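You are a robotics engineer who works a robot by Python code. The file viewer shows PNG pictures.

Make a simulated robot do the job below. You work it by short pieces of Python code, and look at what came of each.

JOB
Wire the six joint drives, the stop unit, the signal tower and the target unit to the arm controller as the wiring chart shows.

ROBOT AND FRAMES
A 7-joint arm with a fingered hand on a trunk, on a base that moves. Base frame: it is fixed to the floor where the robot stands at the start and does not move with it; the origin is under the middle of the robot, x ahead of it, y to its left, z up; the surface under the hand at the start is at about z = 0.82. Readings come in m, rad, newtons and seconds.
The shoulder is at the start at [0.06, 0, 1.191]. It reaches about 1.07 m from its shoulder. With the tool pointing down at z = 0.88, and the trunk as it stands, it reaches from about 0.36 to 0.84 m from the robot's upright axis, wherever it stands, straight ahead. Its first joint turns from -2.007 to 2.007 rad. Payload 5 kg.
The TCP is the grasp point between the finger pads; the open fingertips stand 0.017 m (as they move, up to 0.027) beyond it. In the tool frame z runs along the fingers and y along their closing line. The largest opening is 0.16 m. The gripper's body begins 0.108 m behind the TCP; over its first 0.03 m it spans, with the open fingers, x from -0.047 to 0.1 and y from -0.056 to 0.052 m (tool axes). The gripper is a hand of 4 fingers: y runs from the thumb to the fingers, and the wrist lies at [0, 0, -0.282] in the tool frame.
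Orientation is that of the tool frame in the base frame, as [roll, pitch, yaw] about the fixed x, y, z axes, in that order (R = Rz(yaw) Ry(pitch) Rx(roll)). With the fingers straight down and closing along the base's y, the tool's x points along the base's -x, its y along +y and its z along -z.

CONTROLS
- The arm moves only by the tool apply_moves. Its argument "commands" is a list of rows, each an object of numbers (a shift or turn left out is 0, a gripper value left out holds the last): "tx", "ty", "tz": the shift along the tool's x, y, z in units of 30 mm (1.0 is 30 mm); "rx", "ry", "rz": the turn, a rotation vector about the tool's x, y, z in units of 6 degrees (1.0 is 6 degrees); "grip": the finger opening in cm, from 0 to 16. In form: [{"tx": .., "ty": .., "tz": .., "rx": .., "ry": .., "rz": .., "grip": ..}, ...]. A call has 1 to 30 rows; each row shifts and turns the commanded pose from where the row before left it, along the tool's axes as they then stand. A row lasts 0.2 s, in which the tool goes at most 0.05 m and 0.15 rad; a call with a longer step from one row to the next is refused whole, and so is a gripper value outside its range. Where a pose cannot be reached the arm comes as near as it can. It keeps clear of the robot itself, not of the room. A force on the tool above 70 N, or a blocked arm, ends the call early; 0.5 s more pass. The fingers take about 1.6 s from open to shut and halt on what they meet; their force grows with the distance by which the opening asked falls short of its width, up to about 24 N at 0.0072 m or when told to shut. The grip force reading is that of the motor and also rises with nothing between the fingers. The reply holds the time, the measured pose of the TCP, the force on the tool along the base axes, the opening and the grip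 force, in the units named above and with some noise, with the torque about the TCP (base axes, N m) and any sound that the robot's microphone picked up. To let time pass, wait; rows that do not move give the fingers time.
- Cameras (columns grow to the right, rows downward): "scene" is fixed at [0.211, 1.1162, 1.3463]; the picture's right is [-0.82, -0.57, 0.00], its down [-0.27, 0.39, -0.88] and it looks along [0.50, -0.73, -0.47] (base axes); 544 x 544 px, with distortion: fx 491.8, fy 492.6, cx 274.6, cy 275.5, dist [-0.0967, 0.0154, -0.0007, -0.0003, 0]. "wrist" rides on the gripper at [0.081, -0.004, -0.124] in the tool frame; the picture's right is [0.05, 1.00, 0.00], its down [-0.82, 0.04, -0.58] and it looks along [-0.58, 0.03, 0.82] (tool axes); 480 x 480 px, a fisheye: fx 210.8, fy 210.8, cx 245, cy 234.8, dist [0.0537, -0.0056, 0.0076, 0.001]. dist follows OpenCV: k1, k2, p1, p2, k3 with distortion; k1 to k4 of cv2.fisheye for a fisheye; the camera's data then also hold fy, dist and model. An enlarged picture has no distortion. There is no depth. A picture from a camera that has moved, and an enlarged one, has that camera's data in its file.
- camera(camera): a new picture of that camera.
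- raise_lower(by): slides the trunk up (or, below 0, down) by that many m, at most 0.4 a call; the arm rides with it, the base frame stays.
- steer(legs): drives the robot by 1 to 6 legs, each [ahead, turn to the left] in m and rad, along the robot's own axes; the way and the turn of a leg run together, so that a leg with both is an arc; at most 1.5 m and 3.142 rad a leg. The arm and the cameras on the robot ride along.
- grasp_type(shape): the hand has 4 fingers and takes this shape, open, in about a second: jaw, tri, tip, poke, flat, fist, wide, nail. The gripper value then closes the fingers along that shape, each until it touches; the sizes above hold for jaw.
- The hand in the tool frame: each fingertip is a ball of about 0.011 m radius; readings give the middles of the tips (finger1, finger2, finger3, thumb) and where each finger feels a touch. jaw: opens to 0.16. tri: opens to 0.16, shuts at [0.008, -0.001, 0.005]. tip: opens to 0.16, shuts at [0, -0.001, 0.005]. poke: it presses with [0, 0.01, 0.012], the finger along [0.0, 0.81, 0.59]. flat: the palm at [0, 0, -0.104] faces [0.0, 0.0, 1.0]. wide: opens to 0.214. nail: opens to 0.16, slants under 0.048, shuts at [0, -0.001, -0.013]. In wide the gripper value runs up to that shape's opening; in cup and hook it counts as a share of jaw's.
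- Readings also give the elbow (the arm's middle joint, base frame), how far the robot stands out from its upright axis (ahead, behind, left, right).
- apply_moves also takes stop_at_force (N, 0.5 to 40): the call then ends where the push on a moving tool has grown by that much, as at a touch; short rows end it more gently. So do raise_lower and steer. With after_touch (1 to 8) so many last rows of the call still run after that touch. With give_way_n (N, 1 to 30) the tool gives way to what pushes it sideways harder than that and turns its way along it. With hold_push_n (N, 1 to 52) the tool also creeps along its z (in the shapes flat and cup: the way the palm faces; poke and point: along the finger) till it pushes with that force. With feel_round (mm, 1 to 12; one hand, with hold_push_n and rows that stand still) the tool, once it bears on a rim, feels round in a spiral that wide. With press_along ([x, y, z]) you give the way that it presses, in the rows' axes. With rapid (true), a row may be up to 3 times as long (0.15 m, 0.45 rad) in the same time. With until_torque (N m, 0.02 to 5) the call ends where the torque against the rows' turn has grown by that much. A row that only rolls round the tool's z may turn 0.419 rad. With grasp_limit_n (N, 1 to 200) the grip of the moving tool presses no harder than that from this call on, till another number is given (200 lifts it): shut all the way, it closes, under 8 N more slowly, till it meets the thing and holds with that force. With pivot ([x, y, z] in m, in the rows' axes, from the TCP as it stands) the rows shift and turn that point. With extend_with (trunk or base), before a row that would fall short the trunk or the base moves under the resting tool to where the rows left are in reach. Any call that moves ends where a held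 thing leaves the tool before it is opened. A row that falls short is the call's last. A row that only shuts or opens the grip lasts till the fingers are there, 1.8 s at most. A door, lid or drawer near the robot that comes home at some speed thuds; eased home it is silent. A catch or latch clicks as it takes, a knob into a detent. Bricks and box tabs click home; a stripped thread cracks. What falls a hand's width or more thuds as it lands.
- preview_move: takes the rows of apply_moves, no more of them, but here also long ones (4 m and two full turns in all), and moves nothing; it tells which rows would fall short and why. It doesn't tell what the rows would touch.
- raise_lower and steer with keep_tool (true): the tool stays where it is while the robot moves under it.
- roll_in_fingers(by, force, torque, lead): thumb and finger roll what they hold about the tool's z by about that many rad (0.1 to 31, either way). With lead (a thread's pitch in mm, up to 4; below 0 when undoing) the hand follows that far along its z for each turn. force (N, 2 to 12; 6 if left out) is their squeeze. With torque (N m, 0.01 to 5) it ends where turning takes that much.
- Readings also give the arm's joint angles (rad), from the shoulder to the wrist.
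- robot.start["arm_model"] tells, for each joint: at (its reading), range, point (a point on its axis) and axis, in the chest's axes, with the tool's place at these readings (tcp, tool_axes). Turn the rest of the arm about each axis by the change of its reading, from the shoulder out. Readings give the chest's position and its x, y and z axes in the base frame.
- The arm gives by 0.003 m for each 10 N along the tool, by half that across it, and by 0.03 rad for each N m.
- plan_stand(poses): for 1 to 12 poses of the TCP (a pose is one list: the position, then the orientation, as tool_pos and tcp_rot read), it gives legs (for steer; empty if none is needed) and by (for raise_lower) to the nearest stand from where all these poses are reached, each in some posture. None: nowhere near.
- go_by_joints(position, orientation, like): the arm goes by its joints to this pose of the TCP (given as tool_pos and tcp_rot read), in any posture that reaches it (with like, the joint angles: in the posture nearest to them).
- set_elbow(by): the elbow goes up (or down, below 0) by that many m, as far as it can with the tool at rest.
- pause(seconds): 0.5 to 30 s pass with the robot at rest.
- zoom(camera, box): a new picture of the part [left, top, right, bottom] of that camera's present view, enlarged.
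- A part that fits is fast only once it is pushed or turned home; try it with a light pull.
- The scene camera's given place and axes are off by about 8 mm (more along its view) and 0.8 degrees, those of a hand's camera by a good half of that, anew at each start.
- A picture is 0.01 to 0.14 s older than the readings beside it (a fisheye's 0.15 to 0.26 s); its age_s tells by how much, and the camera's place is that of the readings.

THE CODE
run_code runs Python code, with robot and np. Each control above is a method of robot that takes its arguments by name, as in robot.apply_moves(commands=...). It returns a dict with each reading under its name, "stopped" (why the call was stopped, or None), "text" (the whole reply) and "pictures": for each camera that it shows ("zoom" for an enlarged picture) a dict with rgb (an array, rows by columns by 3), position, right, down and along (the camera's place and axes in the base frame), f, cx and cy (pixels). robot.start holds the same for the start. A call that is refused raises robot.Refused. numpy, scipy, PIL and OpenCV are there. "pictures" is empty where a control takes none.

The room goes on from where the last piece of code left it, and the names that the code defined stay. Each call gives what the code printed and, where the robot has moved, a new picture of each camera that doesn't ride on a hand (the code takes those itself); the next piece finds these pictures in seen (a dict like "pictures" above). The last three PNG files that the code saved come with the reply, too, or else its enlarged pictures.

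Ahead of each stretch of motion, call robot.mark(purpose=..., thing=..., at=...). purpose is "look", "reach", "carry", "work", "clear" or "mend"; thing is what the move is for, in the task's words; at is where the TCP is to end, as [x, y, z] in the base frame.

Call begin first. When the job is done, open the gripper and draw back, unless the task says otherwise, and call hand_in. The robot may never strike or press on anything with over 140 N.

Request:
begin()

```text
The code runs in /workdir/runs/start0.
clock: 0.0
tool_pos: [0.5449, -0.0433, 1.146]
tcp_rot: [-3.14, -0.001, -3.141]
contact_force: [0.1, 0.4, 0.1]
torque: [-0.01, 0.01, 0.01]
gripper_width: 0.1598
grip_force: 0.0
shape: jaw
fingertips: [[0.0305, 0.0899, 0.0068], [-0.0008, 0.0894, 0.0067], [-0.0306, 0.0896, 0.0069], [0.0, -0.0924, 0.0043]]
joint angles: [0.593, 0.23, 0.576, 1.819, -0.513, 1.335, -1.916]
elbow: [0.1707, -0.0494, 1.5614]
trunk travel left (down, up): [-0.8, 0.19]
robot x, y, heading: [0.0007, -0.0017, -0.003]
stands out: [0.603, 0.302, 0.345, 0.345]
chest position: [0.0005, -0.0004, 1.1918]
chest axes: [[1.0, 0.0, 0.0], [0.0, 1.0, 0.0], [0.0, 0.0, 1.0]]
at 0 s; pictures: scene
```

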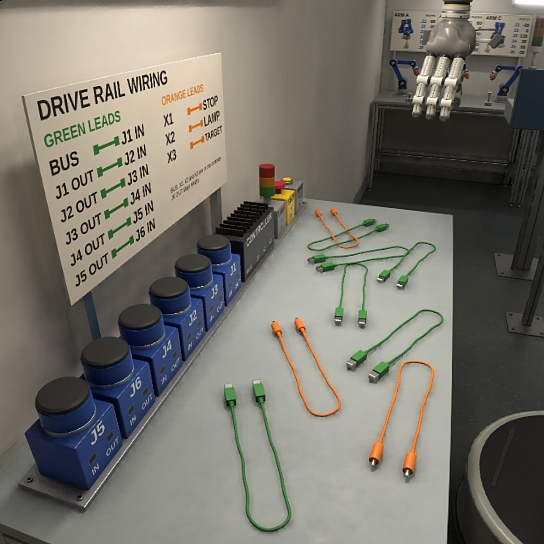

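```python
from PIL import Image
print(robot.start.keys())
print({k:v for k,v in robot.start.items() if k not in('pictures','text')})
r=robot.camera(camera='wrist')
p=r['pictures']['wrist']
print({k:v for k,v in p.items() if k!='rgb'})
Image.fromarray(p['rgb']).resize((960,960),Image.LANCZOS).save('w.png')
r=robot.zoom(camera='scene',box=[10,40,240,310])
p=r['pictures']['zoom']
print({k:v for k,v in p.items() if k!='rgb'},p['rgb'].shape)
Image.fromarray(p['rgb']).save('z1.png')
r=robot.zoom(camera='scene',box=[190,150,330,290])
p=r['pictures']['zoom']
Image.fromarray(p['rgb']).save('z2.png')
```

```text
dict_keys(['stopped', 'text', 'clock', 'tool_pos', 'tcp_rot', 'contact_force', 'torque', 'gripper_width', 'grip_force', 'shape', 'fingertips', 'joint angles', 'elbow', 'trunk travel left (down, up)', 'robot x, y, heading', 'stands out', 'chest position', 'chest axes', 'pictures', 'arm_model'])
{'stopped': None, 'clock': 0.0, 'tool_pos': [0.5449, -0.0433, 1.146], 'tcp_rot': [-3.14, -0.001, -3.141], 'contact_force': [0.1, 0.4, 0.1], 'torque': [-0.01, 0.01, 0.01], 'gripper_width': 0.1598, 'grip_force': 0.0, 'shape': 'jaw', 'fingertips': [[0.0305, 0.0899, 0.0068], [-0.0008, 0.0894, 0.0067], [-0.0306, 0.0896, 0.0069], [0.0, -0.0924, 0.0043]], 'joint angles': [0.593, 0.23, 0.576, 1.819, -0.513, 1.335, -1.916], 'elbow': [0.1707, -0.0494, 1.5614], 'trunk travel left (down, up)': [-0.8, 0.19], 'robot x, y, heading': [0.0007, -0.0017, -0.003], 'stands out': [0.603, 0.302, 0.345, 0.345], 'chest position': [0.0005, -0.0004, 1.1918], 'chest axes': [[1.0, 0.0, 0.0], [0.0, 1.0, 0.0], [0.0, 0.0, 1.0]], 'arm_model': {'at': [0.59289, 0.22986, 0.57578, 1.81916, -0.514, 1.33605, -1.91672], 'range': [[-1.95477, 1.95477], [-0.31416, 2.70526], [-2.56563, 2.56563], [0.03491, 2.56563], [-2.86234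, 2.86234], [-2.86234, 2.86234], [-3.00197, 3.00197]], 'point': [[0.06, 0.0, -0.0999], [0.0599, 0.0, 0.0001], [0.0819, -0.0148, 0.1131], [0.1718, -0.0495, 0.3692], [0.3025, -0.0511, 0.3513], [0.5444, -0.0439, 0.2378], [0.5444, -0.0439, 0.1678]], 'axis': [[0.0, 0.0, -1.0], [0.5587, 0.8294, 0.0001], [0.1889, -0.1273, 0.9737], [0.0289, 0.9918, 0.1241], [0.905, 0.0267, -0.4245], [0.2938, 0.8143, -0.5006], [0.0001, -0.0005, -1.0]], 'slides': [False, False, False, False, False, False, False], 'tcp': [0.5444, -0.0441, -0.0439], 'tool_axes': [[-1.0, 0.0002, -0.0001], [0.0002, 1.0, -0.0005], [0.0001, -0.0005, -1.0]]}}
{'position': array([ 0.4621, -0.0488,  1.2707]), 'right': array([-5.140e-02,  9.987e-01,  6.000e-04]), 'down': array([0.8153, 0.0416, 0.5776]), 'along': array([ 0.5768,  0.0301, -0.8163]), 'f': 210.8, 'cx': 245.0, 'cy': 234.8, 'fy': 210.8, 'dist': array([ 0.0537, -0.0056,  0.0076,  0.001 ]), 'model': 'fisheye', 'age_s': 0.235}
{'position': array([0.211 , 1.1162, 1.3463]), 'right': array([-0.8242, -0.5662,  0.    ]), 'down': array([-0.2669,  0.3885, -0.882 ]), 'along': array([ 0.4994, -0.7269, -0.4713]), 'f': 946.7, 'cx': 562.1, 'cy': 475.4, 'age_s': 0.025} (544, 544, 3)
at 0 s; pictures: w.png, z1.png, z2.png
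```

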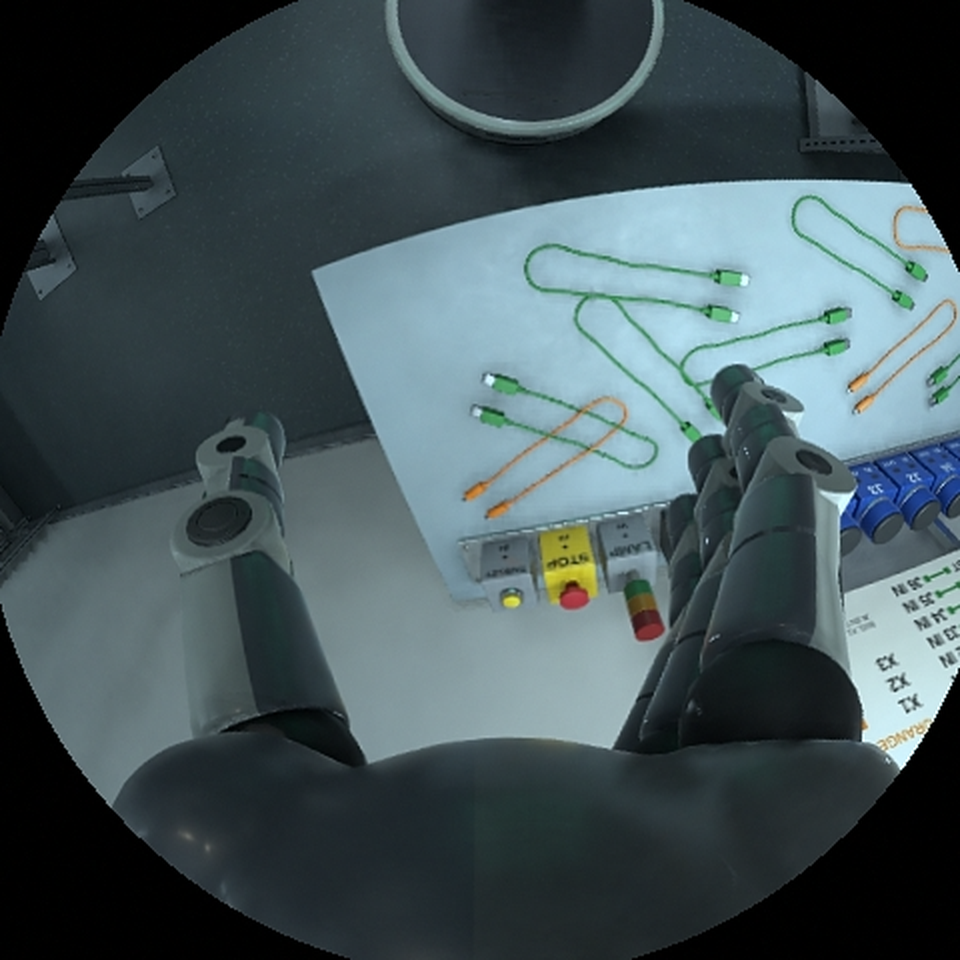

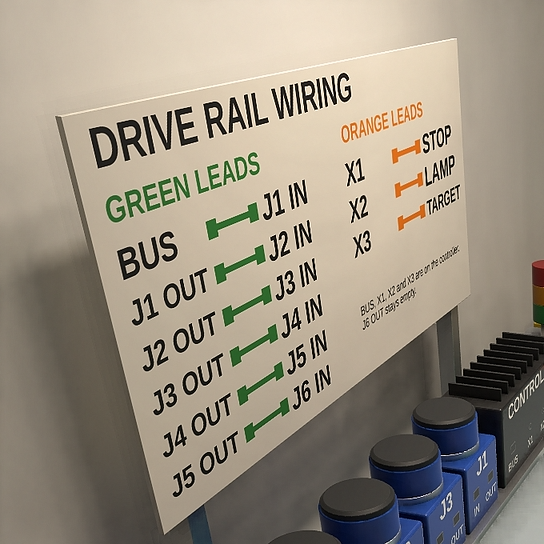

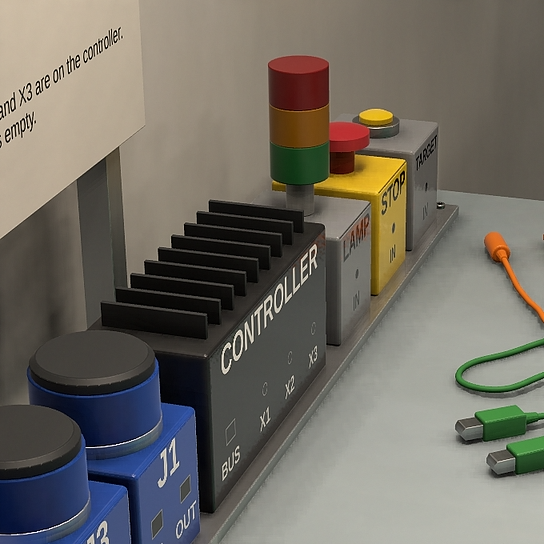

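```python
import cv2
def Z(cam,box,name=None):
    r=robot.zoom(camera=cam,box=[int(b) for b in box])
    p=r['pictures']['zoom']
    if name: Image.fromarray(p['rgb']).save(name)
    return p
def mosaic(ps,name,cols=2,scale=1):
    ims=[p['rgb'] if isinstance(p,dict) else p for p in ps]
    h=max(i.shape[0] for i in ims);w=max(i.shape[1] for i in ims)
    rows=(len(ims)+cols-1)//cols
    M=np.zeros((rows*h,cols*w,3),np.uint8)
    for k,i in enumerate(ims):
        M[(k//cols)*h:(k//cols)*h+i.shape[0],(k%cols)*w:(k%cols)*w+i.shape[1]]=i
    im=Image.fromarray(M)
    if scale!=1: im=im.resize((int(M.shape[1]*scale),int(M.shape[0]*scale)),Image.LANCZOS)
    im.save(name)
a=Z('scene',[60,400,160,500]);b=Z('scene',[110,330,210,430]);c=Z('scene',[170,250,260,340]);d=Z('scene',[225,200,315,290])
mosaic([a,b,c,d],'m1.png')
a=Z('scene',[200,350,290,440]);b=Z('scene',[325,320,415,410]);c=Z('scene',[350,420,440,510]);d=Z('scene',[250,285,340,375])
mosaic([a,b,c,d],'m2.png')
a=Z('scene',[290,195,380,285]);b=Z('scene',[355,205,445,295]);c=Z('scene',[305,250,395,340]);d=Z('scene',[290,190,450,350])
mosaic([a,b,c,d],'m3.png')
```

```text
at 0 s; pictures: m1.png, m2.png, m3.png
```

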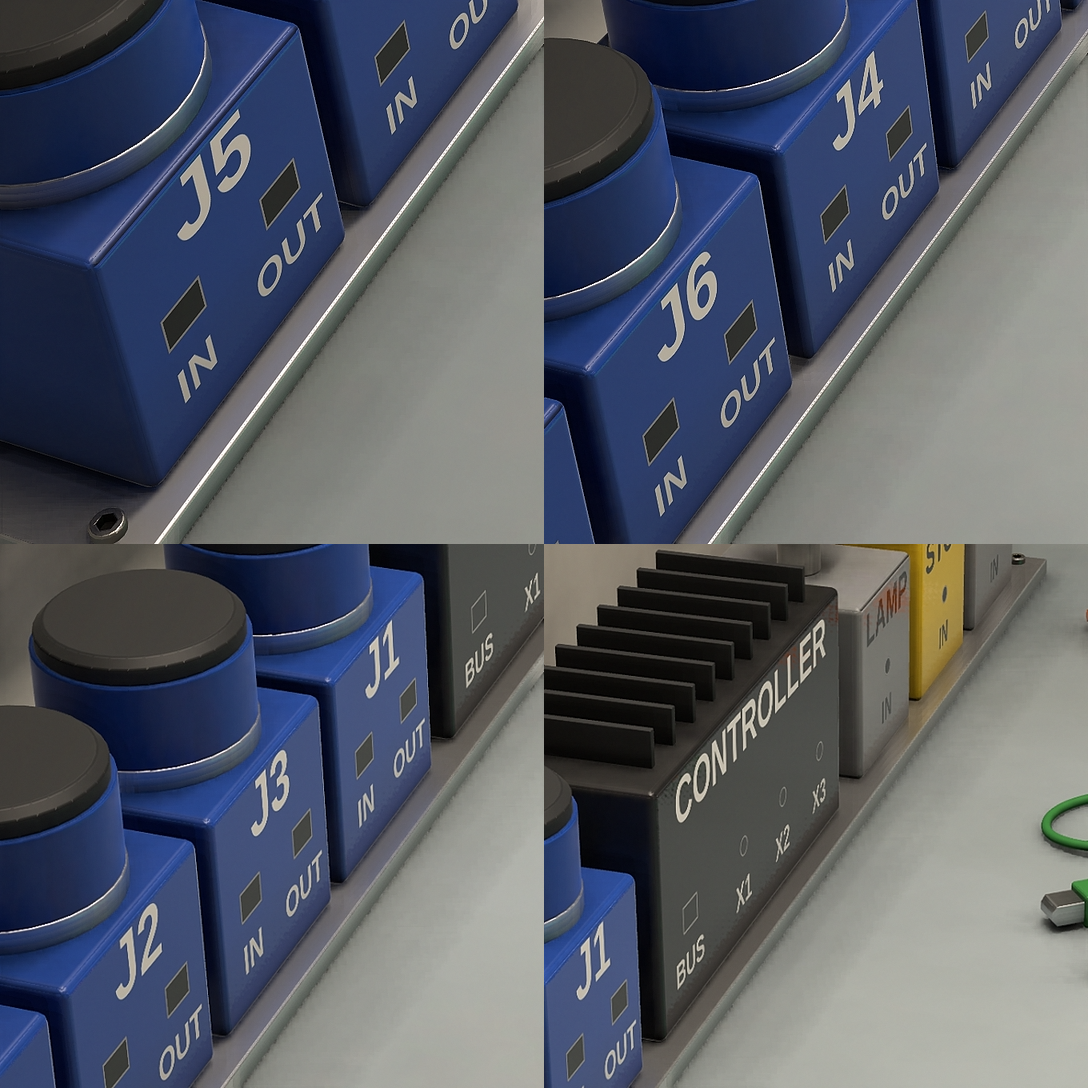

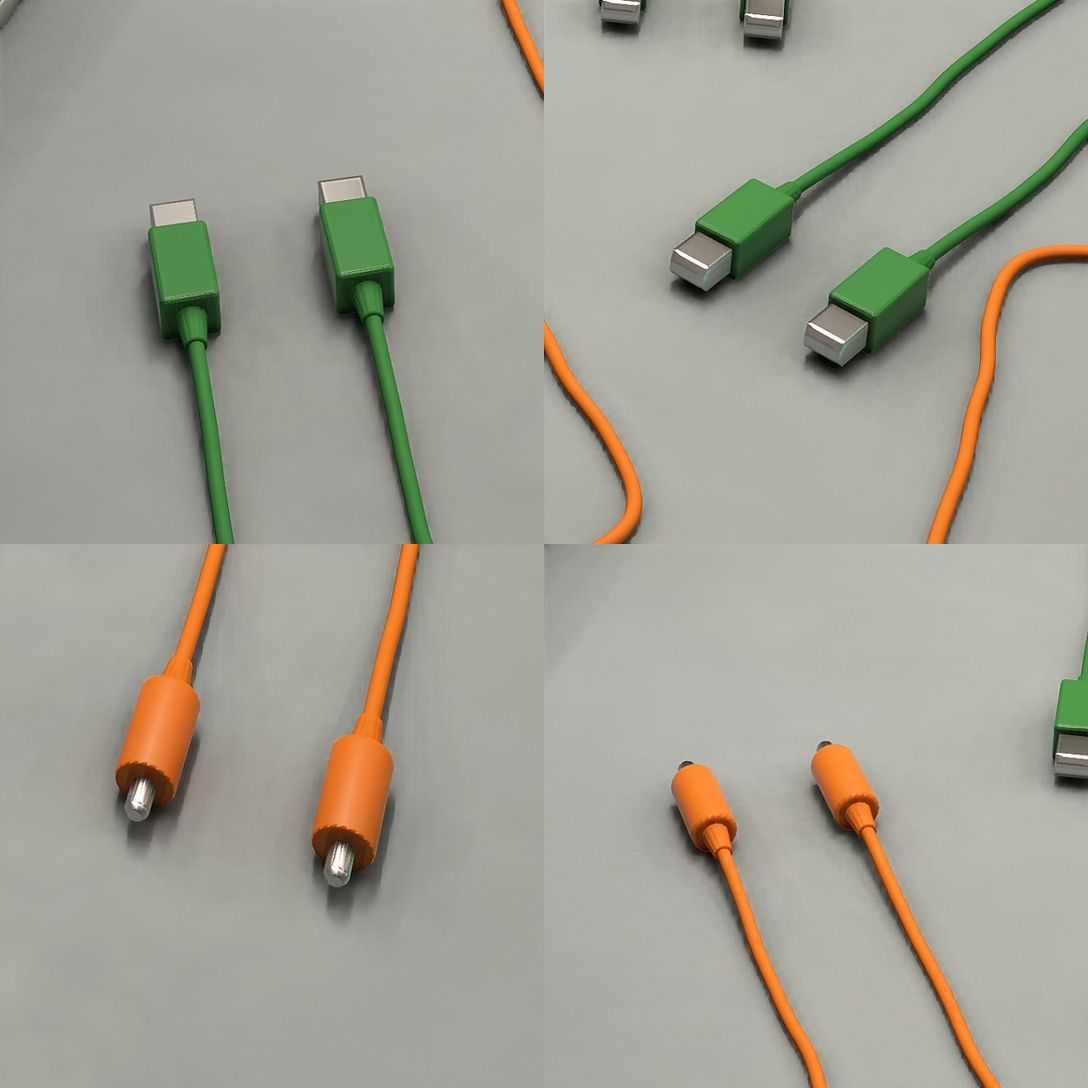

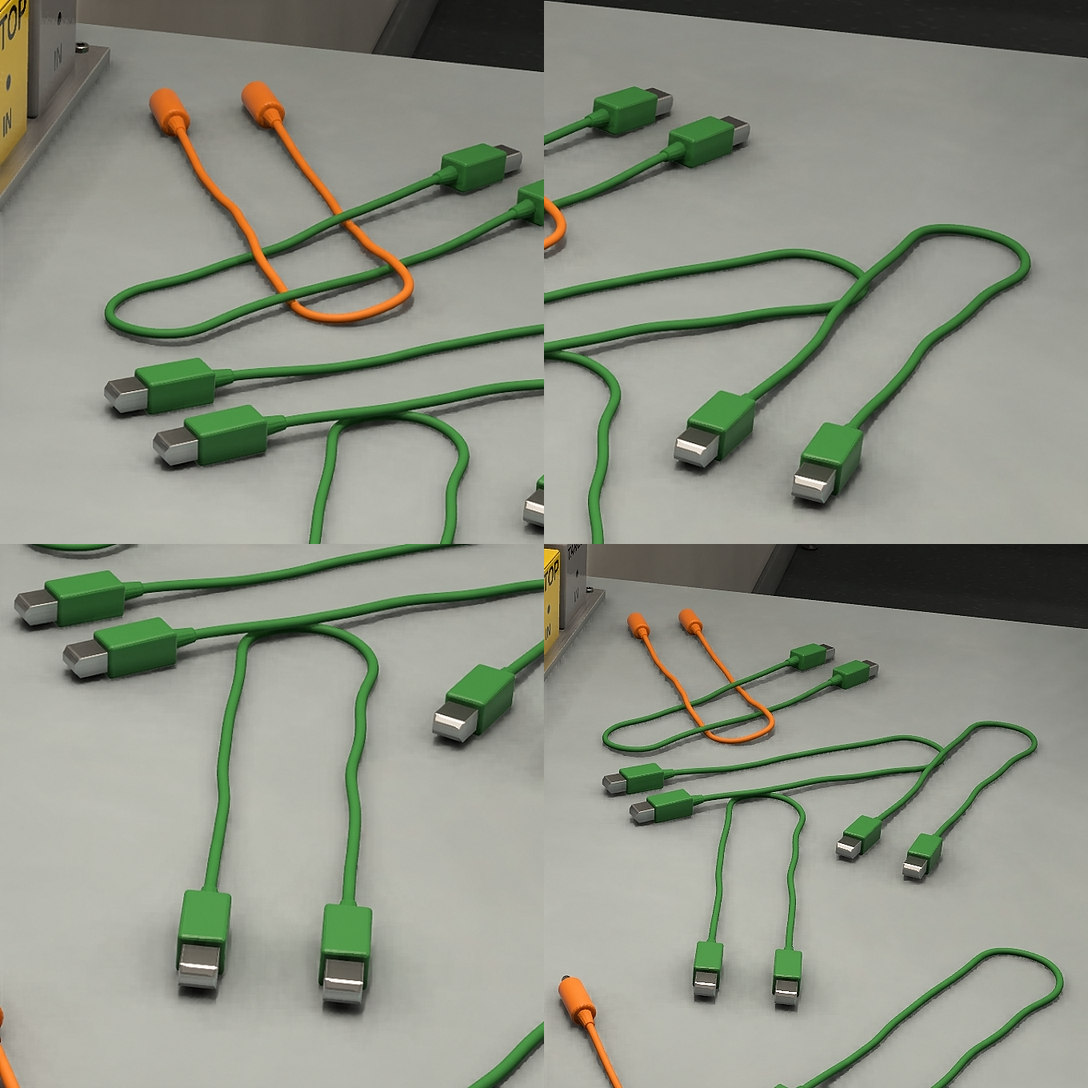

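```python
from scipy.spatial.transform import Rotation as Ro
np.set_printoptions(precision=4,suppress=True,linewidth=160)
def camR(p): 
    R=np.stack([p['right'],p['down'],p['along']],1)
    U,S,Vt=np.linalg.svd(R);return U@Vt
def rayc(p,uv):
    uv=np.asarray(uv,float).reshape(-1,2)
    K=np.array([[p['f'],0,p['cx']],[0,p.get('fy',p['f']),p['cy']],[0,0,1.]])
    if p.get('model')=='fisheye':
        x=(uv[:,0]-K[0,2])/K[0,0];y=(uv[:,1]-K[1,2])/K[1,1]
        td=np.hypot(x,y);t=td.copy();k=p['dist']
        for _ in range(20):
            f=t*(1+k[0]*t**2+k[1]*t**4+k[2]*t**6+k[3]*t**8)-td
            df=1+3*k[0]*t**2+5*k[1]*t**4+7*k[2]*t**6+9*k[3]*t**8
            t-=f/df
        s=np.sin(t)/np.maximum(td,1e-9)
        return np.stack([x*s,y*s,np.cos(t)],1)
    if 'dist' in p and p['dist'] is not None:
        n=cv2.undistortPoints(uv.reshape(-1,1,2),K,np.array(p['dist'])).reshape(-1,2)
    else: n=(uv-[p['cx'],p['cy']])/p['f']
    d=np.c_[n,np.ones(len(n))];return d/np.linalg.norm(d,axis=1)[:,None]
def ray(p,uv): return rayc(p,uv)@camR(p).T
def projc(p,X):
    X=np.asarray(X,float).reshape(-1,3)
    if p.get('model')=='fisheye':
        r=np.hypot(X[:,0],X[:,1]);t=np.arctan2(r,X[:,2]);k=p['dist']
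        td=t*(1+k[0]*t**2+k[1]*t**4+k[2]*t**6+k[3]*t**8)
        return X[:,:2]*(td/np.maximum(r,1e-9))[:,None]*p['f']+[p['cx'],p['cy']]
    n=X[:,:2]/X[:,2:]
    if 'dist' in p and p['dist'] is not None:
        k1,k2,p1,p2,k3=p['dist'];r2=(n**2).sum(1);x,y=n.T
        f=1+k1*r2+k2*r2**2+k3*r2**3
        n=np.stack([x*f+2*p1*x*y+p2*(r2+2*x*x),y*f+p1*(r2+2*y*y)+2*p2*x*y],1)
    return n*[p['f'],p.get('fy',p['f'])]+[p['cx'],p['cy']]
def proj(p,X): return projc(p,(np.asarray(X,float).reshape(-1,3)-p['position'])@camR(p))
def onplane(p,uv,z,n=(0,0,1)):
    d=ray(p,uv);n=np.array(n,float);t=(z-p['position']@n)/(d@n);return p['position']+d*t[:,None]
def tri(obs):
    A=np.zeros((3,3));b=np.zeros(3);L=[]
    for p,uv in obs:
        d=ray(p,uv)[0];M=np.eye(3)-np.outer(d,d);A+=M;b+=M@p['position'];L.append((M,p['position']))
    X=np.linalg.solve(A,b);return X,[np.linalg.norm(M@(X-o)) for M,o in L]
S0=robot.camera(camera='scene')['pictures']['scene']
W0=robot.camera(camera='wrist')['pictures']['wrist']
def ortho(p,x0,x1,y0,y1,z,res):
    xs=np.arange(x1,x0,-res);ys=np.arange(y1,y0,-res)
    XX,YY=np.meshgrid(xs,ys,indexing='ij')
    uv=proj(p,np.c_[XX.ravel(),YY.ravel(),np.full(XX.size,z)]).reshape(XX.shape+(2,)).astype(np.float32)
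    return cv2.remap(p['rgb'],uv[...,0],uv[...,1],cv2.INTER_CUBIC)
def grid(im,x0,x1,y0,y1,res,step=0.1):
    im=im.copy()
    for x in np.arange(np.ceil(x0/step)*step,x1,step):
        r=int(round((x1-x)/res));cv2.line(im,(0,r),(im.shape[1],r),(255,255,0),1);cv2.putText(im,'%.2f'%x,(2,r-2),0,0.4,(255,0,0),1)
    for y in np.arange(np.ceil(y0/step)*step,y1,step):
        c=int(round((y1-y)/res));cv2.line(im,(c,0),(c,im.shape[0]),(255,255,0),1);cv2.putText(im,'%.2f'%y,(c+2,12),0,0.4,(255,0,0),1)
    return im
bx=(0.3,0.95,-0.25,1.0)
Image.fromarray(grid(ortho(S0,*bx,0.824,0.001),*bx,0.001)).save('o1.png')
Image.fromarray(grid(ortho(W0,*bx,0.824,0.001),*bx,0.001)).save('o2.png')
a=Z('scene',[400,0,520,120],'z.png')
```

```text
at 0 s; pictures: o1.png, o2.png, z.png
```

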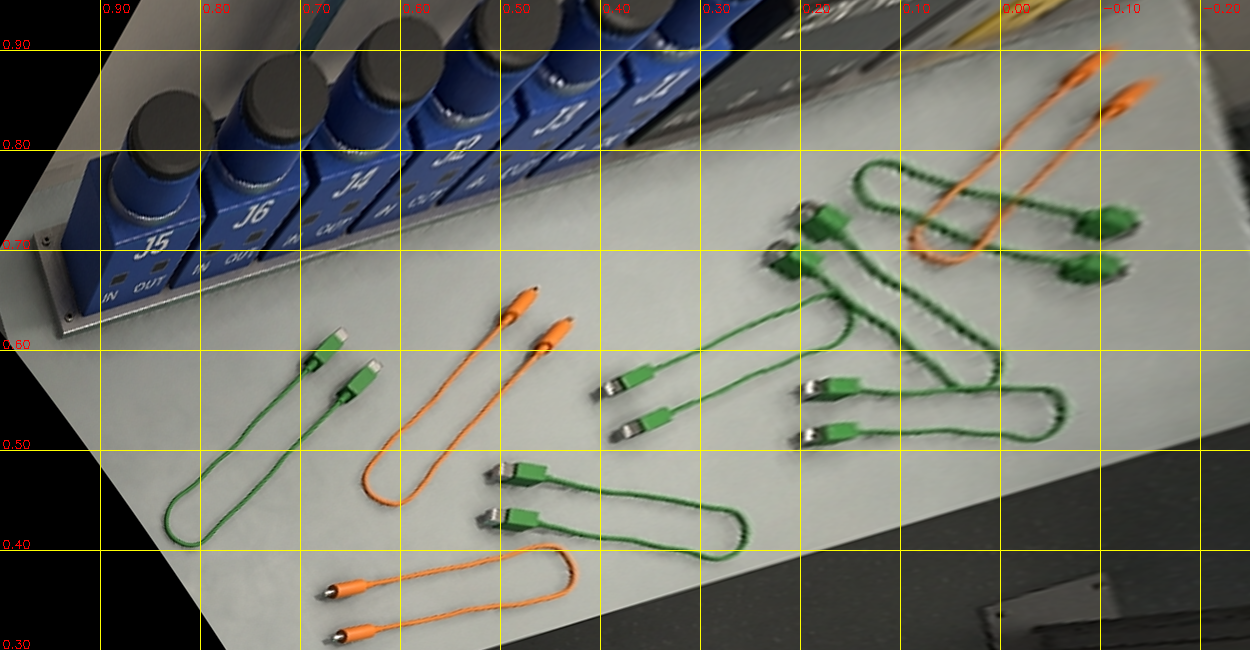

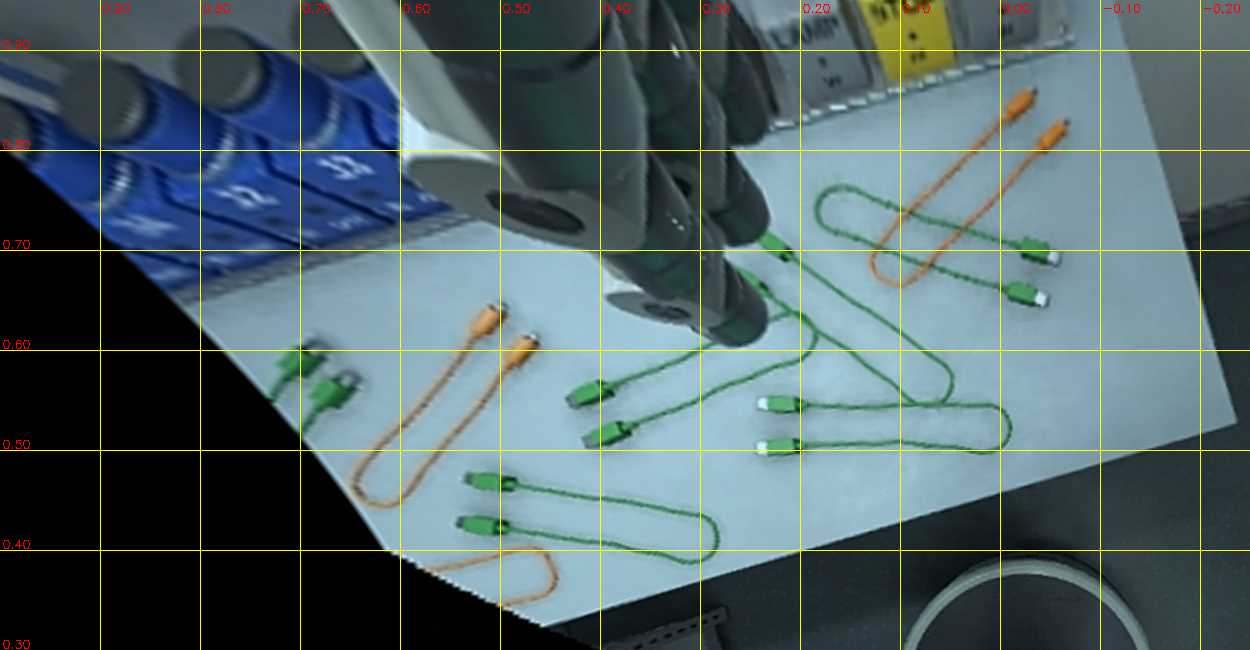

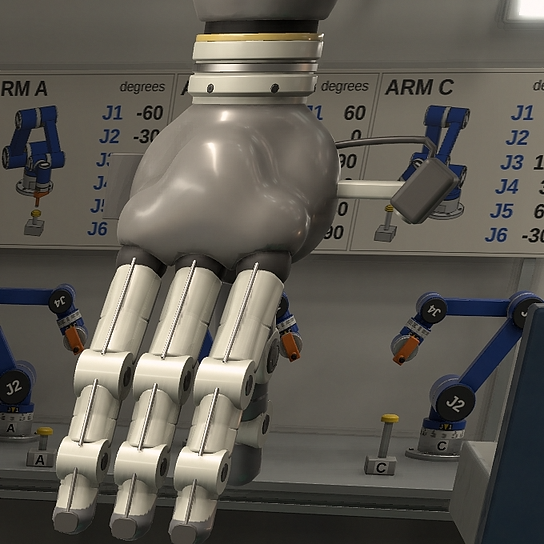

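```python
wa=Z('wrist',[220,170,340,290]);wb=Z('wrist',[330,90,460,220]);wc=Z('wrist',[220,240,340,360]);wd=Z('wrist',[390,120,480,270])
for p in (wa,wb,wc,wd): print({k:v for k,v in p.items() if k!='rgb'},p['rgb'].shape)
mosaic([wa,wb,wc,wd],'m1.png')
```

```text
{'position': array([ 0.4621, -0.0488,  1.2707]), 'right': array([-0.0514,  0.9987,  0.0006]), 'down': array([0.8153, 0.0416, 0.5776]), 'along': array([ 0.5768,  0.0301, -0.8163]), 'f': 774.5, 'cx': 96.5, 'cy': 260.1, 'age_s': 0.235} (480, 480, 3)
{'position': array([ 0.4621, -0.0488,  1.2707]), 'right': array([-0.0514,  0.9987,  0.0006]), 'down': array([0.8153, 0.0416, 0.5776]), 'along': array([ 0.5768,  0.0301, -0.8163]), 'f': 231.8, 'cx': -17.3, 'cy': 496.9, 'age_s': 0.235} (480, 480, 3)
{'position': array([ 0.4621, -0.0488,  1.2707]), 'right': array([-0.0514,  0.9987,  0.0006]), 'down': array([0.8153, 0.0416, 0.5776]), 'along': array([ 0.5768,  0.0301, -0.8163]), 'f': 704.5, 'cx': 97.7, 'cy': -17.7, 'age_s': 0.235} (480, 480, 3)
{'position': array([ 0.4621, -0.0488,  1.2707]), 'right': array([-0.0514,  0.9987,  0.0006]), 'down': array([0.8153, 0.0416, 0.5776]), 'along': array([ 0.5768,  0.0301, -0.8163]), 'f': 199.4, 'cx': 52.3, 'cy': 427.3, 'age_s': 0.235} (480, 480, 3)
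at 0 s; pictures: m1.png
```

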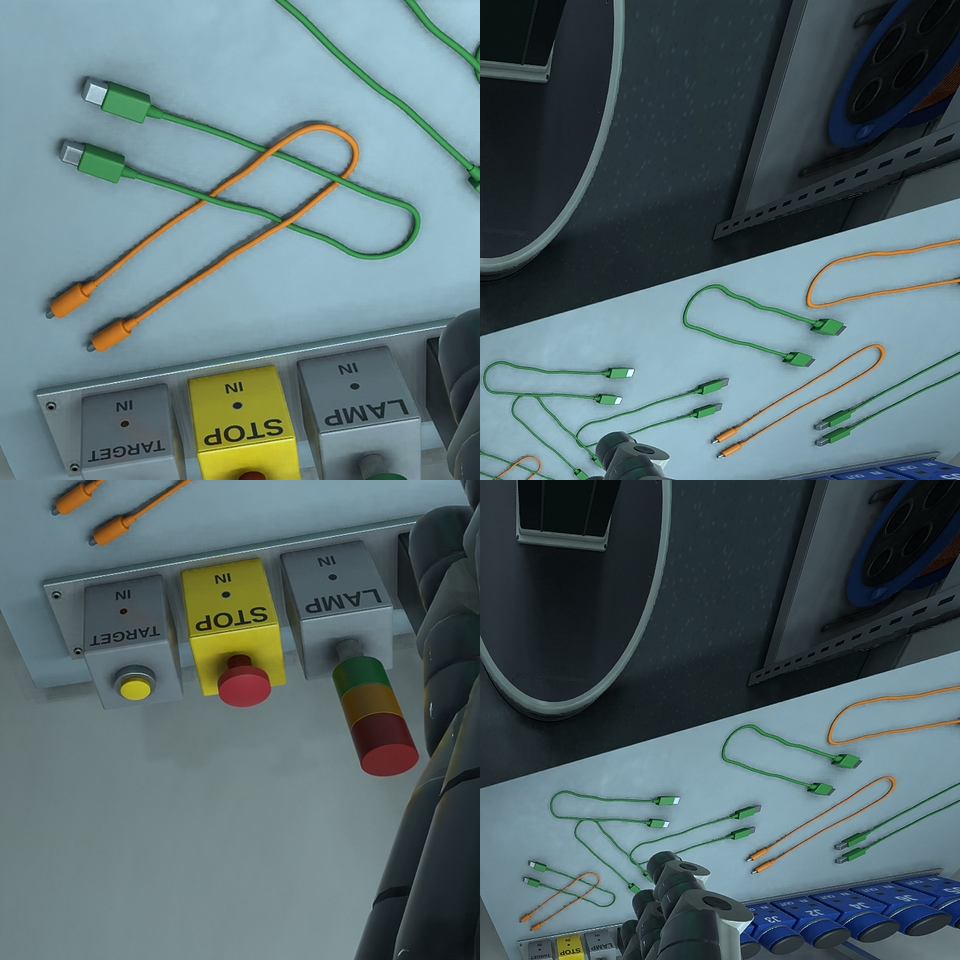

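```python
def Zat(cam,base,X,half):
    uv=proj(base,X)[0]
    n=544 if cam=='scene' else 480
    l=int(np.clip(round(uv[0]-half),0,n-2*half));t=int(np.clip(round(uv[1]-half),0,n-2*half))
    return Z(cam,[l,t,l+2*half,t+2*half])
def ticks(p,step=50,scale=2):
    im=cv2.resize(p['rgb'],None,fx=scale,fy=scale,interpolation=cv2.INTER_CUBIC)
    return im
w1=Z('wrist',[225,175,305,255]);w2=Z('wrist',[230,250,340,330]);w3=Z('wrist',[345,120,435,200]);w4=Z('wrist',[415,120,480,220])
s1=Z('scene',[305,195,395,285]);s2=Z('scene',[240,155,330,245]);s3=Z('scene',[325,250,415,340]);s4=Z('scene',[265,305,395,395])
for p in (w1,w2,w3,w4,s1,s2,s3,s4): print(p['rgb'].shape,p['f'])
mosaic([w1,w2,w3,w4],'m1.png');mosaic([s1,s2,s3,s4],'m2.png')
```

```text
(480, 480, 3) 1212.0
(480, 480, 3) 820.3
(480, 480, 3) 590.1
(480, 480, 3) 233.2
(544, 544, 3) 2941.0
(544, 544, 3) 2952.2
(544, 544, 3) 2927.3
(544, 544, 3) 2034.3
at 0 s; pictures: m1.png, m2.png
```

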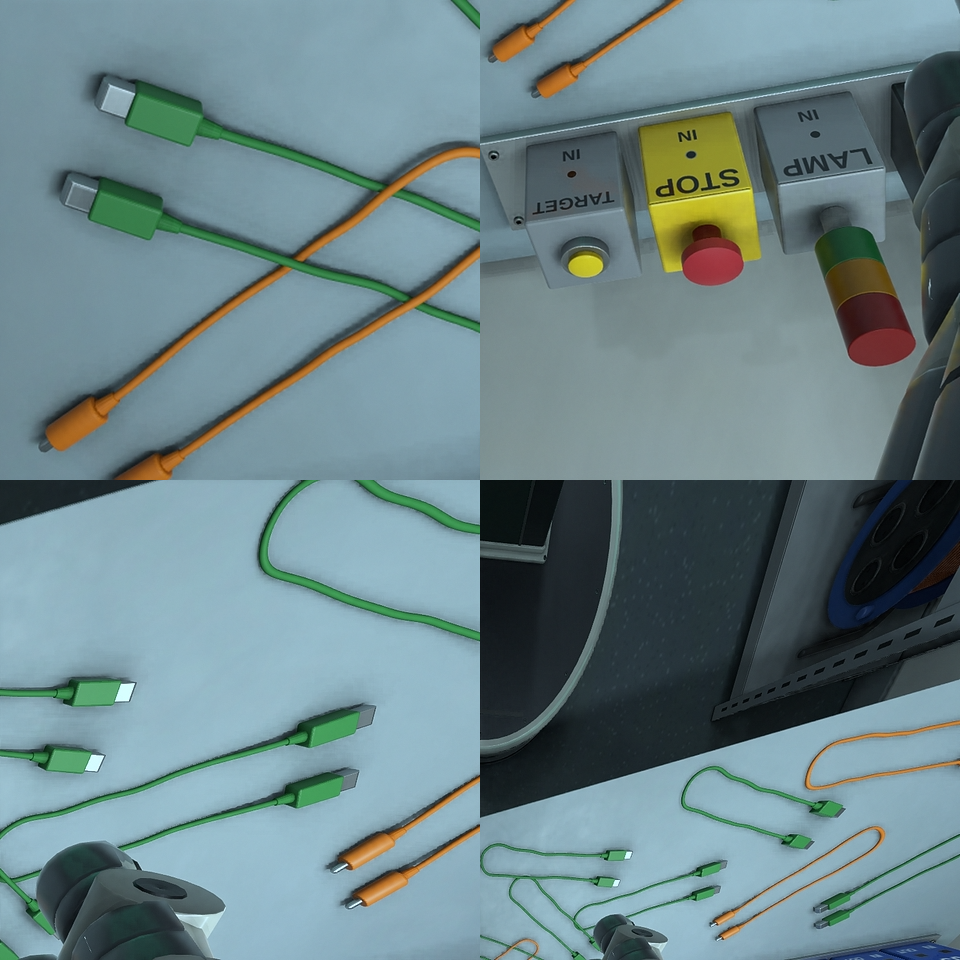

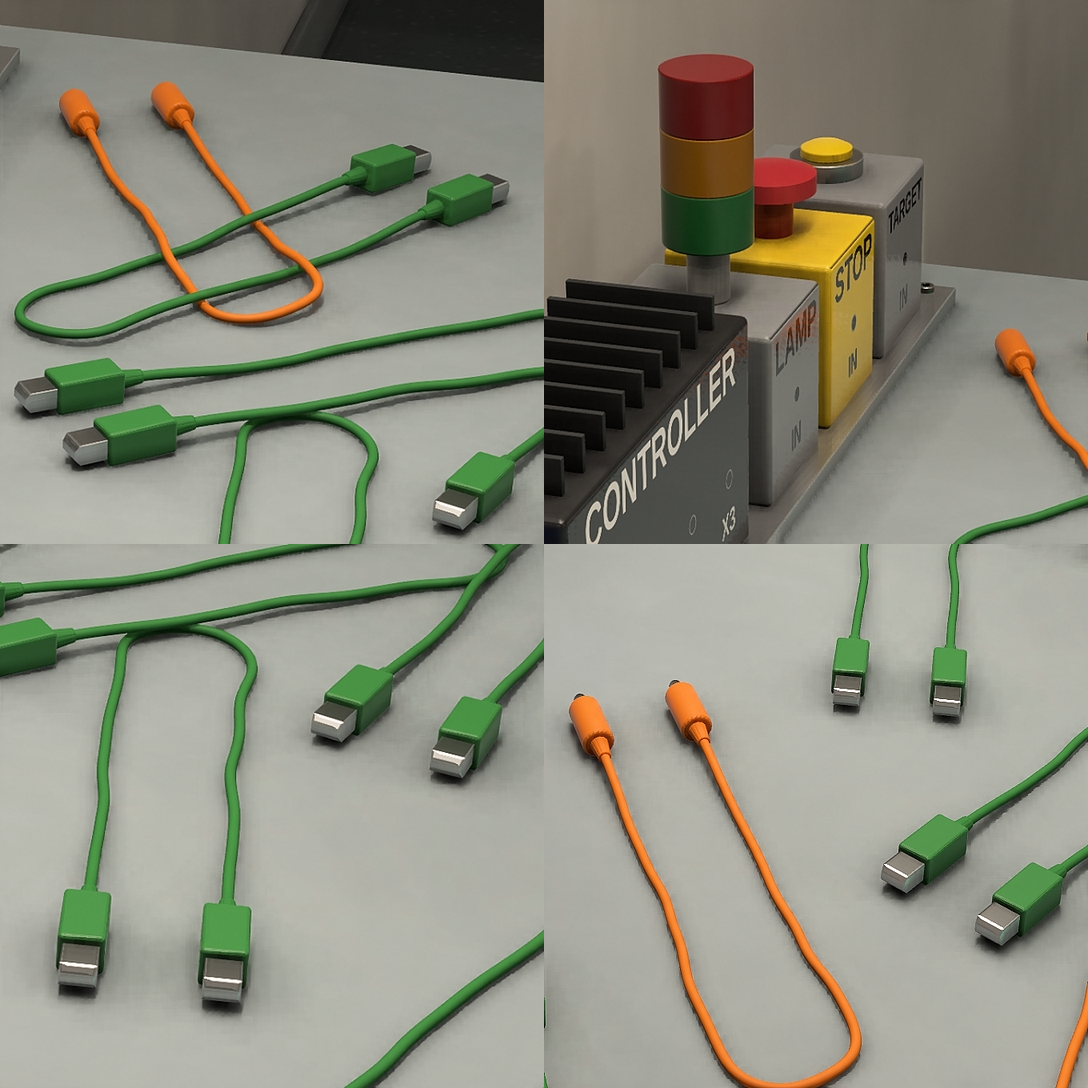

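```python
from scipy.optimize import least_squares
C=[('gA',w1,(222,133),s1,(418,214),'p'),('gB',w1,(181,228),s1,(343,181),'p'),('oR',w1,(117,397),s1,(188,128),'p'),
('x1',w1,(390,189),s1,(298,268),'c'),('x2',w1,(301,256),s1,(249,219),'c'),('x3',w1,(410,301),s1,(167,255),'c'),
('TGT',w2,(91,174),s2,(361,259),'s'),('STOP',w2,(211,155),s2,(310,323),'s'),('LAMP',w2,(335,134),s2,(253,393),'s'),
('yel',w2,(105,264),s2,(283,146),''),('red',w2,(233,263),s2,(237,168),''),('tow',w2,(402,346),s2,(162,69),''),('scr',w2,(13,156),s2,(384,286),''),
('C1',w3,(55,212),s3,(495,153),'p'),('C2',w3,(28,277),s3,(389,125),'p'),('D1',w3,(290,261),s3,(229,356),'p'),('D2',w3,(278,321),s3,(91,341),'p'),
('o1',w3,(402,352),s4,(158,194),'p'),('o2',w3,(418,387),s4,(61,210),'p')]
for n,a,ua,b,ub,k in C:
    X,e=tri([(a,ua),(b,ub)]);print(n,X,np.round(e,4))
def corr(p,d):
    # d: 6-vector in camera axes (shift, rotvec)
    q=dict(p);R=camR(p);q['position']=p['position']+R@d[:3];R2=R@Ro.from_rotvec(d[3:]).as_matrix()
    q['right'],q['down'],q['along']=R2.T;return q
def res(v):
    dw,ds=v[:6],v[6:12];zp,zc,zs=v[12:15];P=v[15:].reshape(-1,3);r=[]
    for (n,a,ua,b,ub,k),X in zip(C,P):
        r+=list((proj(corr(a,dw),X)[0]-ua)/1.5)+list((proj(corr(b,ds),X)[0]-ub)/1.5)
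        if k: r.append((X[2]-{'p':zp,'c':zc,'s':zs}[k])/0.0007)
    r+=list(dw[:3]/0.003)+list(dw[3:]/0.005)+list(ds[:3]/[0.005,0.005,0.009])+list(ds[3:]/0.009)
    return np.array(r)
v0=np.r_[np.zeros(12),.84,.84,.88,np.concatenate([tri([(a,ua),(b,ub)])[0] for n,a,ua,b,ub,k in C])]
sol=least_squares(res,v0);v=sol.x
print(v[:6],v[6:12],v[12:15],sol.cost)
cov=np.linalg.inv(sol.jac.T@sol.jac);print(np.sqrt(np.diag(cov))[:18])
for c,X in zip(C,v[15:].reshape(-1,3)):print(c[0],X)
DW=v[:6].copy();DS=v[6:12].copy()
```

```text
gA [0.6582 0.0013 0.8498] [0.0048 0.0048]
gB [ 0.6995 -0.0109  0.8509] [0.0051 0.0051]
oR [ 0.7873 -0.0318  0.8487] [0.006 0.006]
x1 [0.6811 0.0705 0.8438] [0.0045 0.0045]
x2 [0.7165 0.0404 0.8446] [0.0079 0.0079]
x3 [0.7333 0.0887 0.8429] [0.0047 0.0047]
TGT [ 0.8896 -0.0058  0.8853] [0.0088 0.0088]
STOP [0.8671 0.0739 0.8839] [0.0078 0.0078]
LAMP [0.8444 0.1534 0.8823] [0.0074 0.0074]
yel [0.9263 0.0048 0.9334] [0.0106 0.0106]
red [0.8994 0.0836 0.9488] [0.0097 0.0097]
tow [0.882  0.1652 1.0138] [0.0092 0.0092]
scr [ 0.9093 -0.0606  0.8522] [0.0089 0.0089]
C1 [0.5032 0.1816 0.8467] [0.0002 0.0002]
C2 [0.5436 0.1801 0.8451] [0.001 0.001]
D1 [0.5251 0.355  0.8415] [0.0008 0.0008]
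D2 [0.5651 0.3723 0.8413] [0.0019 0.0019]
o1 [0.5828 0.4815 0.8381] [0.0017 0.0017]
o2 [0.6098 0.5155 0.8376] [0.0029 0.0029]
[-0.0002  0.0006 -0.0022 -0.0018  0.0015 -0.0035] [-0.0023  0.005   0.011  -0.0099  0.0003  0.0055] [0.8306 0.8266 0.8696] 26.982833505703884
[0.003  0.0028 0.0028 0.0041 0.0044 0.0031 0.0043 0.0041 0.0074 0.0024 0.004  0.0045 0.0043 0.0044 0.0042 0.004  0.0035 0.0044]
gA [0.6633 0.0032 0.8303]
gB [ 0.7057 -0.0098  0.831 ]
oR [ 0.7944 -0.0314  0.8304]
x1 [0.6854 0.0748 0.8265]
x2 [0.7218 0.0435 0.8266]
x3 [0.7378 0.0933 0.8266]
TGT [ 0.8963 -0.0045  0.8697]
STOP [0.8721 0.0773 0.8696]
LAMP [0.8481 0.1586 0.8695]
yel [0.9323 0.0065 0.9198]
red [0.9039 0.087  0.9364]
tow [0.8843 0.1699 1.0033]
scr [ 0.9173 -0.061   0.835 ]
C1 [0.5034 0.1901 0.831 ]
C2 [0.5442 0.1886 0.8302]
D1 [0.5243 0.3659 0.8307]
D2 [0.5647 0.3829 0.8309]
o1 [0.5816 0.4919 0.8304]
o2 [0.6087 0.5255 0.8307]
at 0 s; pictures: none, as the robot has not moved
```

```python
a=Z('scene',[60,400,160,500]);b=Z('scene',[110,330,210,430]);c=Z('scene',[170,250,260,340]);d=Z('scene',[225,200,315,290])
SO=[('J5I',a,(184,314)),('J5O',a,(280,194)),('J6I',a,(392,53)),('J6I',b,(116,431)),('J6O',b,(196,332)),('J4I',b,(291,214)),('J4O',b,(356,133)),('J2I',b,(433,36)),
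('J2I',c,(117,518)),('J2O',c,(177,445)),('J3I',c,(251,353)),('J3O',c,(302,289)),('J1I',c,(364,211)),('J1O',c,(408,157)),('BUS',c,(479,67)),
('J1I',d,(31,513)),('J1O',d,(75,458)),('BUS',d,(146,368)),('X1',d,(199.5,302)),('X2',d,(238.5,253)),('X3',d,(275.5,206)),('LAMP',d,(343.5,122)),('STOP',d,(401,51)),('TGT',s2,(361,259))]
P=np.array([onplane(corr(p,DS),uv,0.8696)[0] for n,p,uv in SO])
cc=P.mean(0);U,S_,Vt=np.linalg.svd(P-cc);ev=Vt[0]*np.sign(Vt[0][1]);eu=np.array([ev[1],-ev[0],0]);print(eu,np.degrees(np.arctan2(eu[1],eu[0])))
for (n,_,_),X in zip(SO,P):print(n,X,round(X@eu,4),round(X@ev,4))
RB=np.stack([eu,ev,[0,0,1]],1)  # bench axes in base
def orthoB(p,u0,u1,v0,v1,z,res):
    us=np.arange(u1,u0,-res);vs=np.arange(v1,v0,-res)
    UU,VV=np.meshgrid(us,vs,indexing='ij')
    uv=proj(p,np.c_[UU.ravel(),VV.ravel(),np.full(UU.size,z)]@RB.T).reshape(UU.shape+(2,)).astype(np.float32)
    return cv2.remap(p['rgb'],uv[...,0],uv[...,1],cv2.INTER_CUBIC)
def scene_ortho(bx,z,res,tiles=None):
    out=None
    for t in tiles or [(l,t,l+150,t+150) for l in range(0,394+1,131) for t in range(140,395,127)]:
        p=corr(Z('scene',t),DS);p['rgb']=np.maximum(p['rgb'],1)
        o=orthoB(p,*bx,z,res);m=cv2.erode((o.max(2)>0).astype(np.uint8),np.ones((5,5)))>0
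        if out is None: out=np.zeros_like(o)
        out[m]=o[m]
    return out
bx=(0.38,0.98,-0.4,0.85)
Image.fromarray(grid(scene_ortho(bx,0.829,0.001),*bx,0.001)).save('o1.png')
```

```text
[0.9581 0.2866 0.    ] 16.6532213753682
J5I [0.6237 0.9068 0.8696] 0.8574 0.6901
J5O [0.6344 0.8708 0.8696] 0.8574 0.6525
J6I [0.6488 0.8232 0.8696] 0.8575 0.6027
J6I [0.6491 0.8232 0.8696] 0.8578 0.6026
J6O [0.6597 0.787  0.8696] 0.8576 0.565
J4I [0.6738 0.7392 0.8696] 0.8574 0.5151
J4O [0.6846 0.7028 0.8696] 0.8573 0.4771
J2I [0.699  0.6549 0.8696] 0.8574 0.4271
J2I [0.7001 0.6535 0.8696] 0.858 0.4255
J2O [0.7102 0.6185 0.8696] 0.8576 0.389
J3I [0.7243 0.5705 0.8696] 0.8575 0.339
J3O [0.7352 0.5343 0.8696] 0.8575 0.3012
J1I [0.7496 0.4864 0.8696] 0.8576 0.2512
J1O [0.7601 0.4504 0.8696] 0.8573 0.2136
BUS [0.7799 0.3851 0.8696] 0.8576 0.1454
J1I [0.7496 0.4864 0.8696] 0.8576 0.2512
J1O [0.7605 0.4499 0.8696] 0.8576 0.2131
BUS [0.7803 0.3849 0.8696] 0.8579 0.1452
X1 [0.7959 0.3319 0.8696] 0.8576 0.0899
X2 [0.8086 0.2895 0.8696] 0.8576 0.0456
X3 [0.8218 0.246  0.8696] 0.8578 0.0002
LAMP [0.8471 0.1602 0.8696] 0.8575 -0.0893
STOP [0.8713 0.0783 0.8696] 0.8572 -0.1746
TGT [ 0.8964 -0.0047  0.8696] 0.8574 -0.2614
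at 0 s; pictures: o1.png
```

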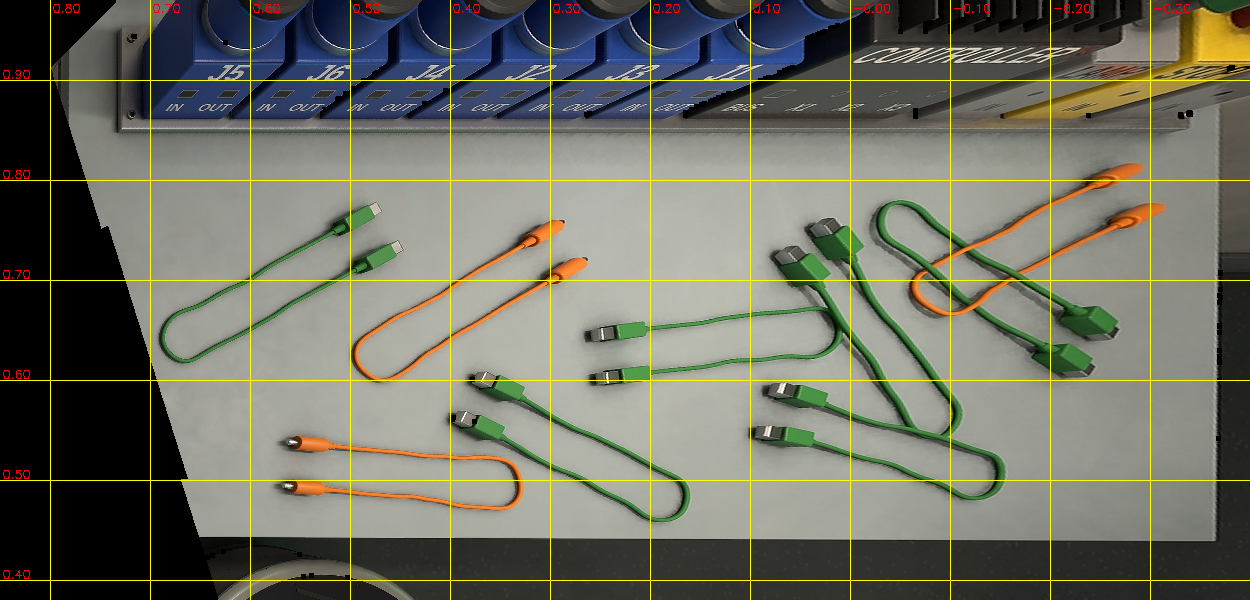

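```python
robot.mark(purpose='reach',thing='green lead plug',at=[0.5449,-0.0433,1.146])
r=robot.grasp_type(shape='tip');print(r['text'])
a=Z('scene',[390,0,520,130]);w=robot.camera(camera='wrist')['pictures']['wrist']
mosaic([a,w],'m1.png',scale=1.3)
HAND_TIP=a
```

```text
clock: 0.9
tool_pos: [0.545, -0.0433, 1.146]
tcp_rot: [-3.14, -0.001, -3.141]
contact_force: [0.4, 0.2, 0.4]
torque: [-0.01, -0.02, 0.0]
gripper_width: 0.1598
grip_force: 0.1
shape: tip
fingertips: [[0.03, 0.1231, -0.0135], [-0.0008, 0.0894, 0.0067], [-0.0298, 0.1233, -0.0135], [-0.0001, -0.0933, 0.0034]]
joint angles: [0.593, 0.23, 0.576, 1.819, -0.513, 1.337, -1.916]
elbow: [0.1707, -0.0494, 1.5614]
trunk travel left (down, up): [-0.8, 0.19]
robot x, y, heading: [0.0007, -0.0017, -0.003]
stands out: [0.603, 0.302, 0.345, 0.345]
chest position: [0.0005, -0.0004, 1.1918]
chest axes: [[1.0, 0.0, -0.0001], [0.0, 1.0, 0.0], [0.0001, 0.0, 1.0]]
at 1 s; pictures: scene, m1.png
```

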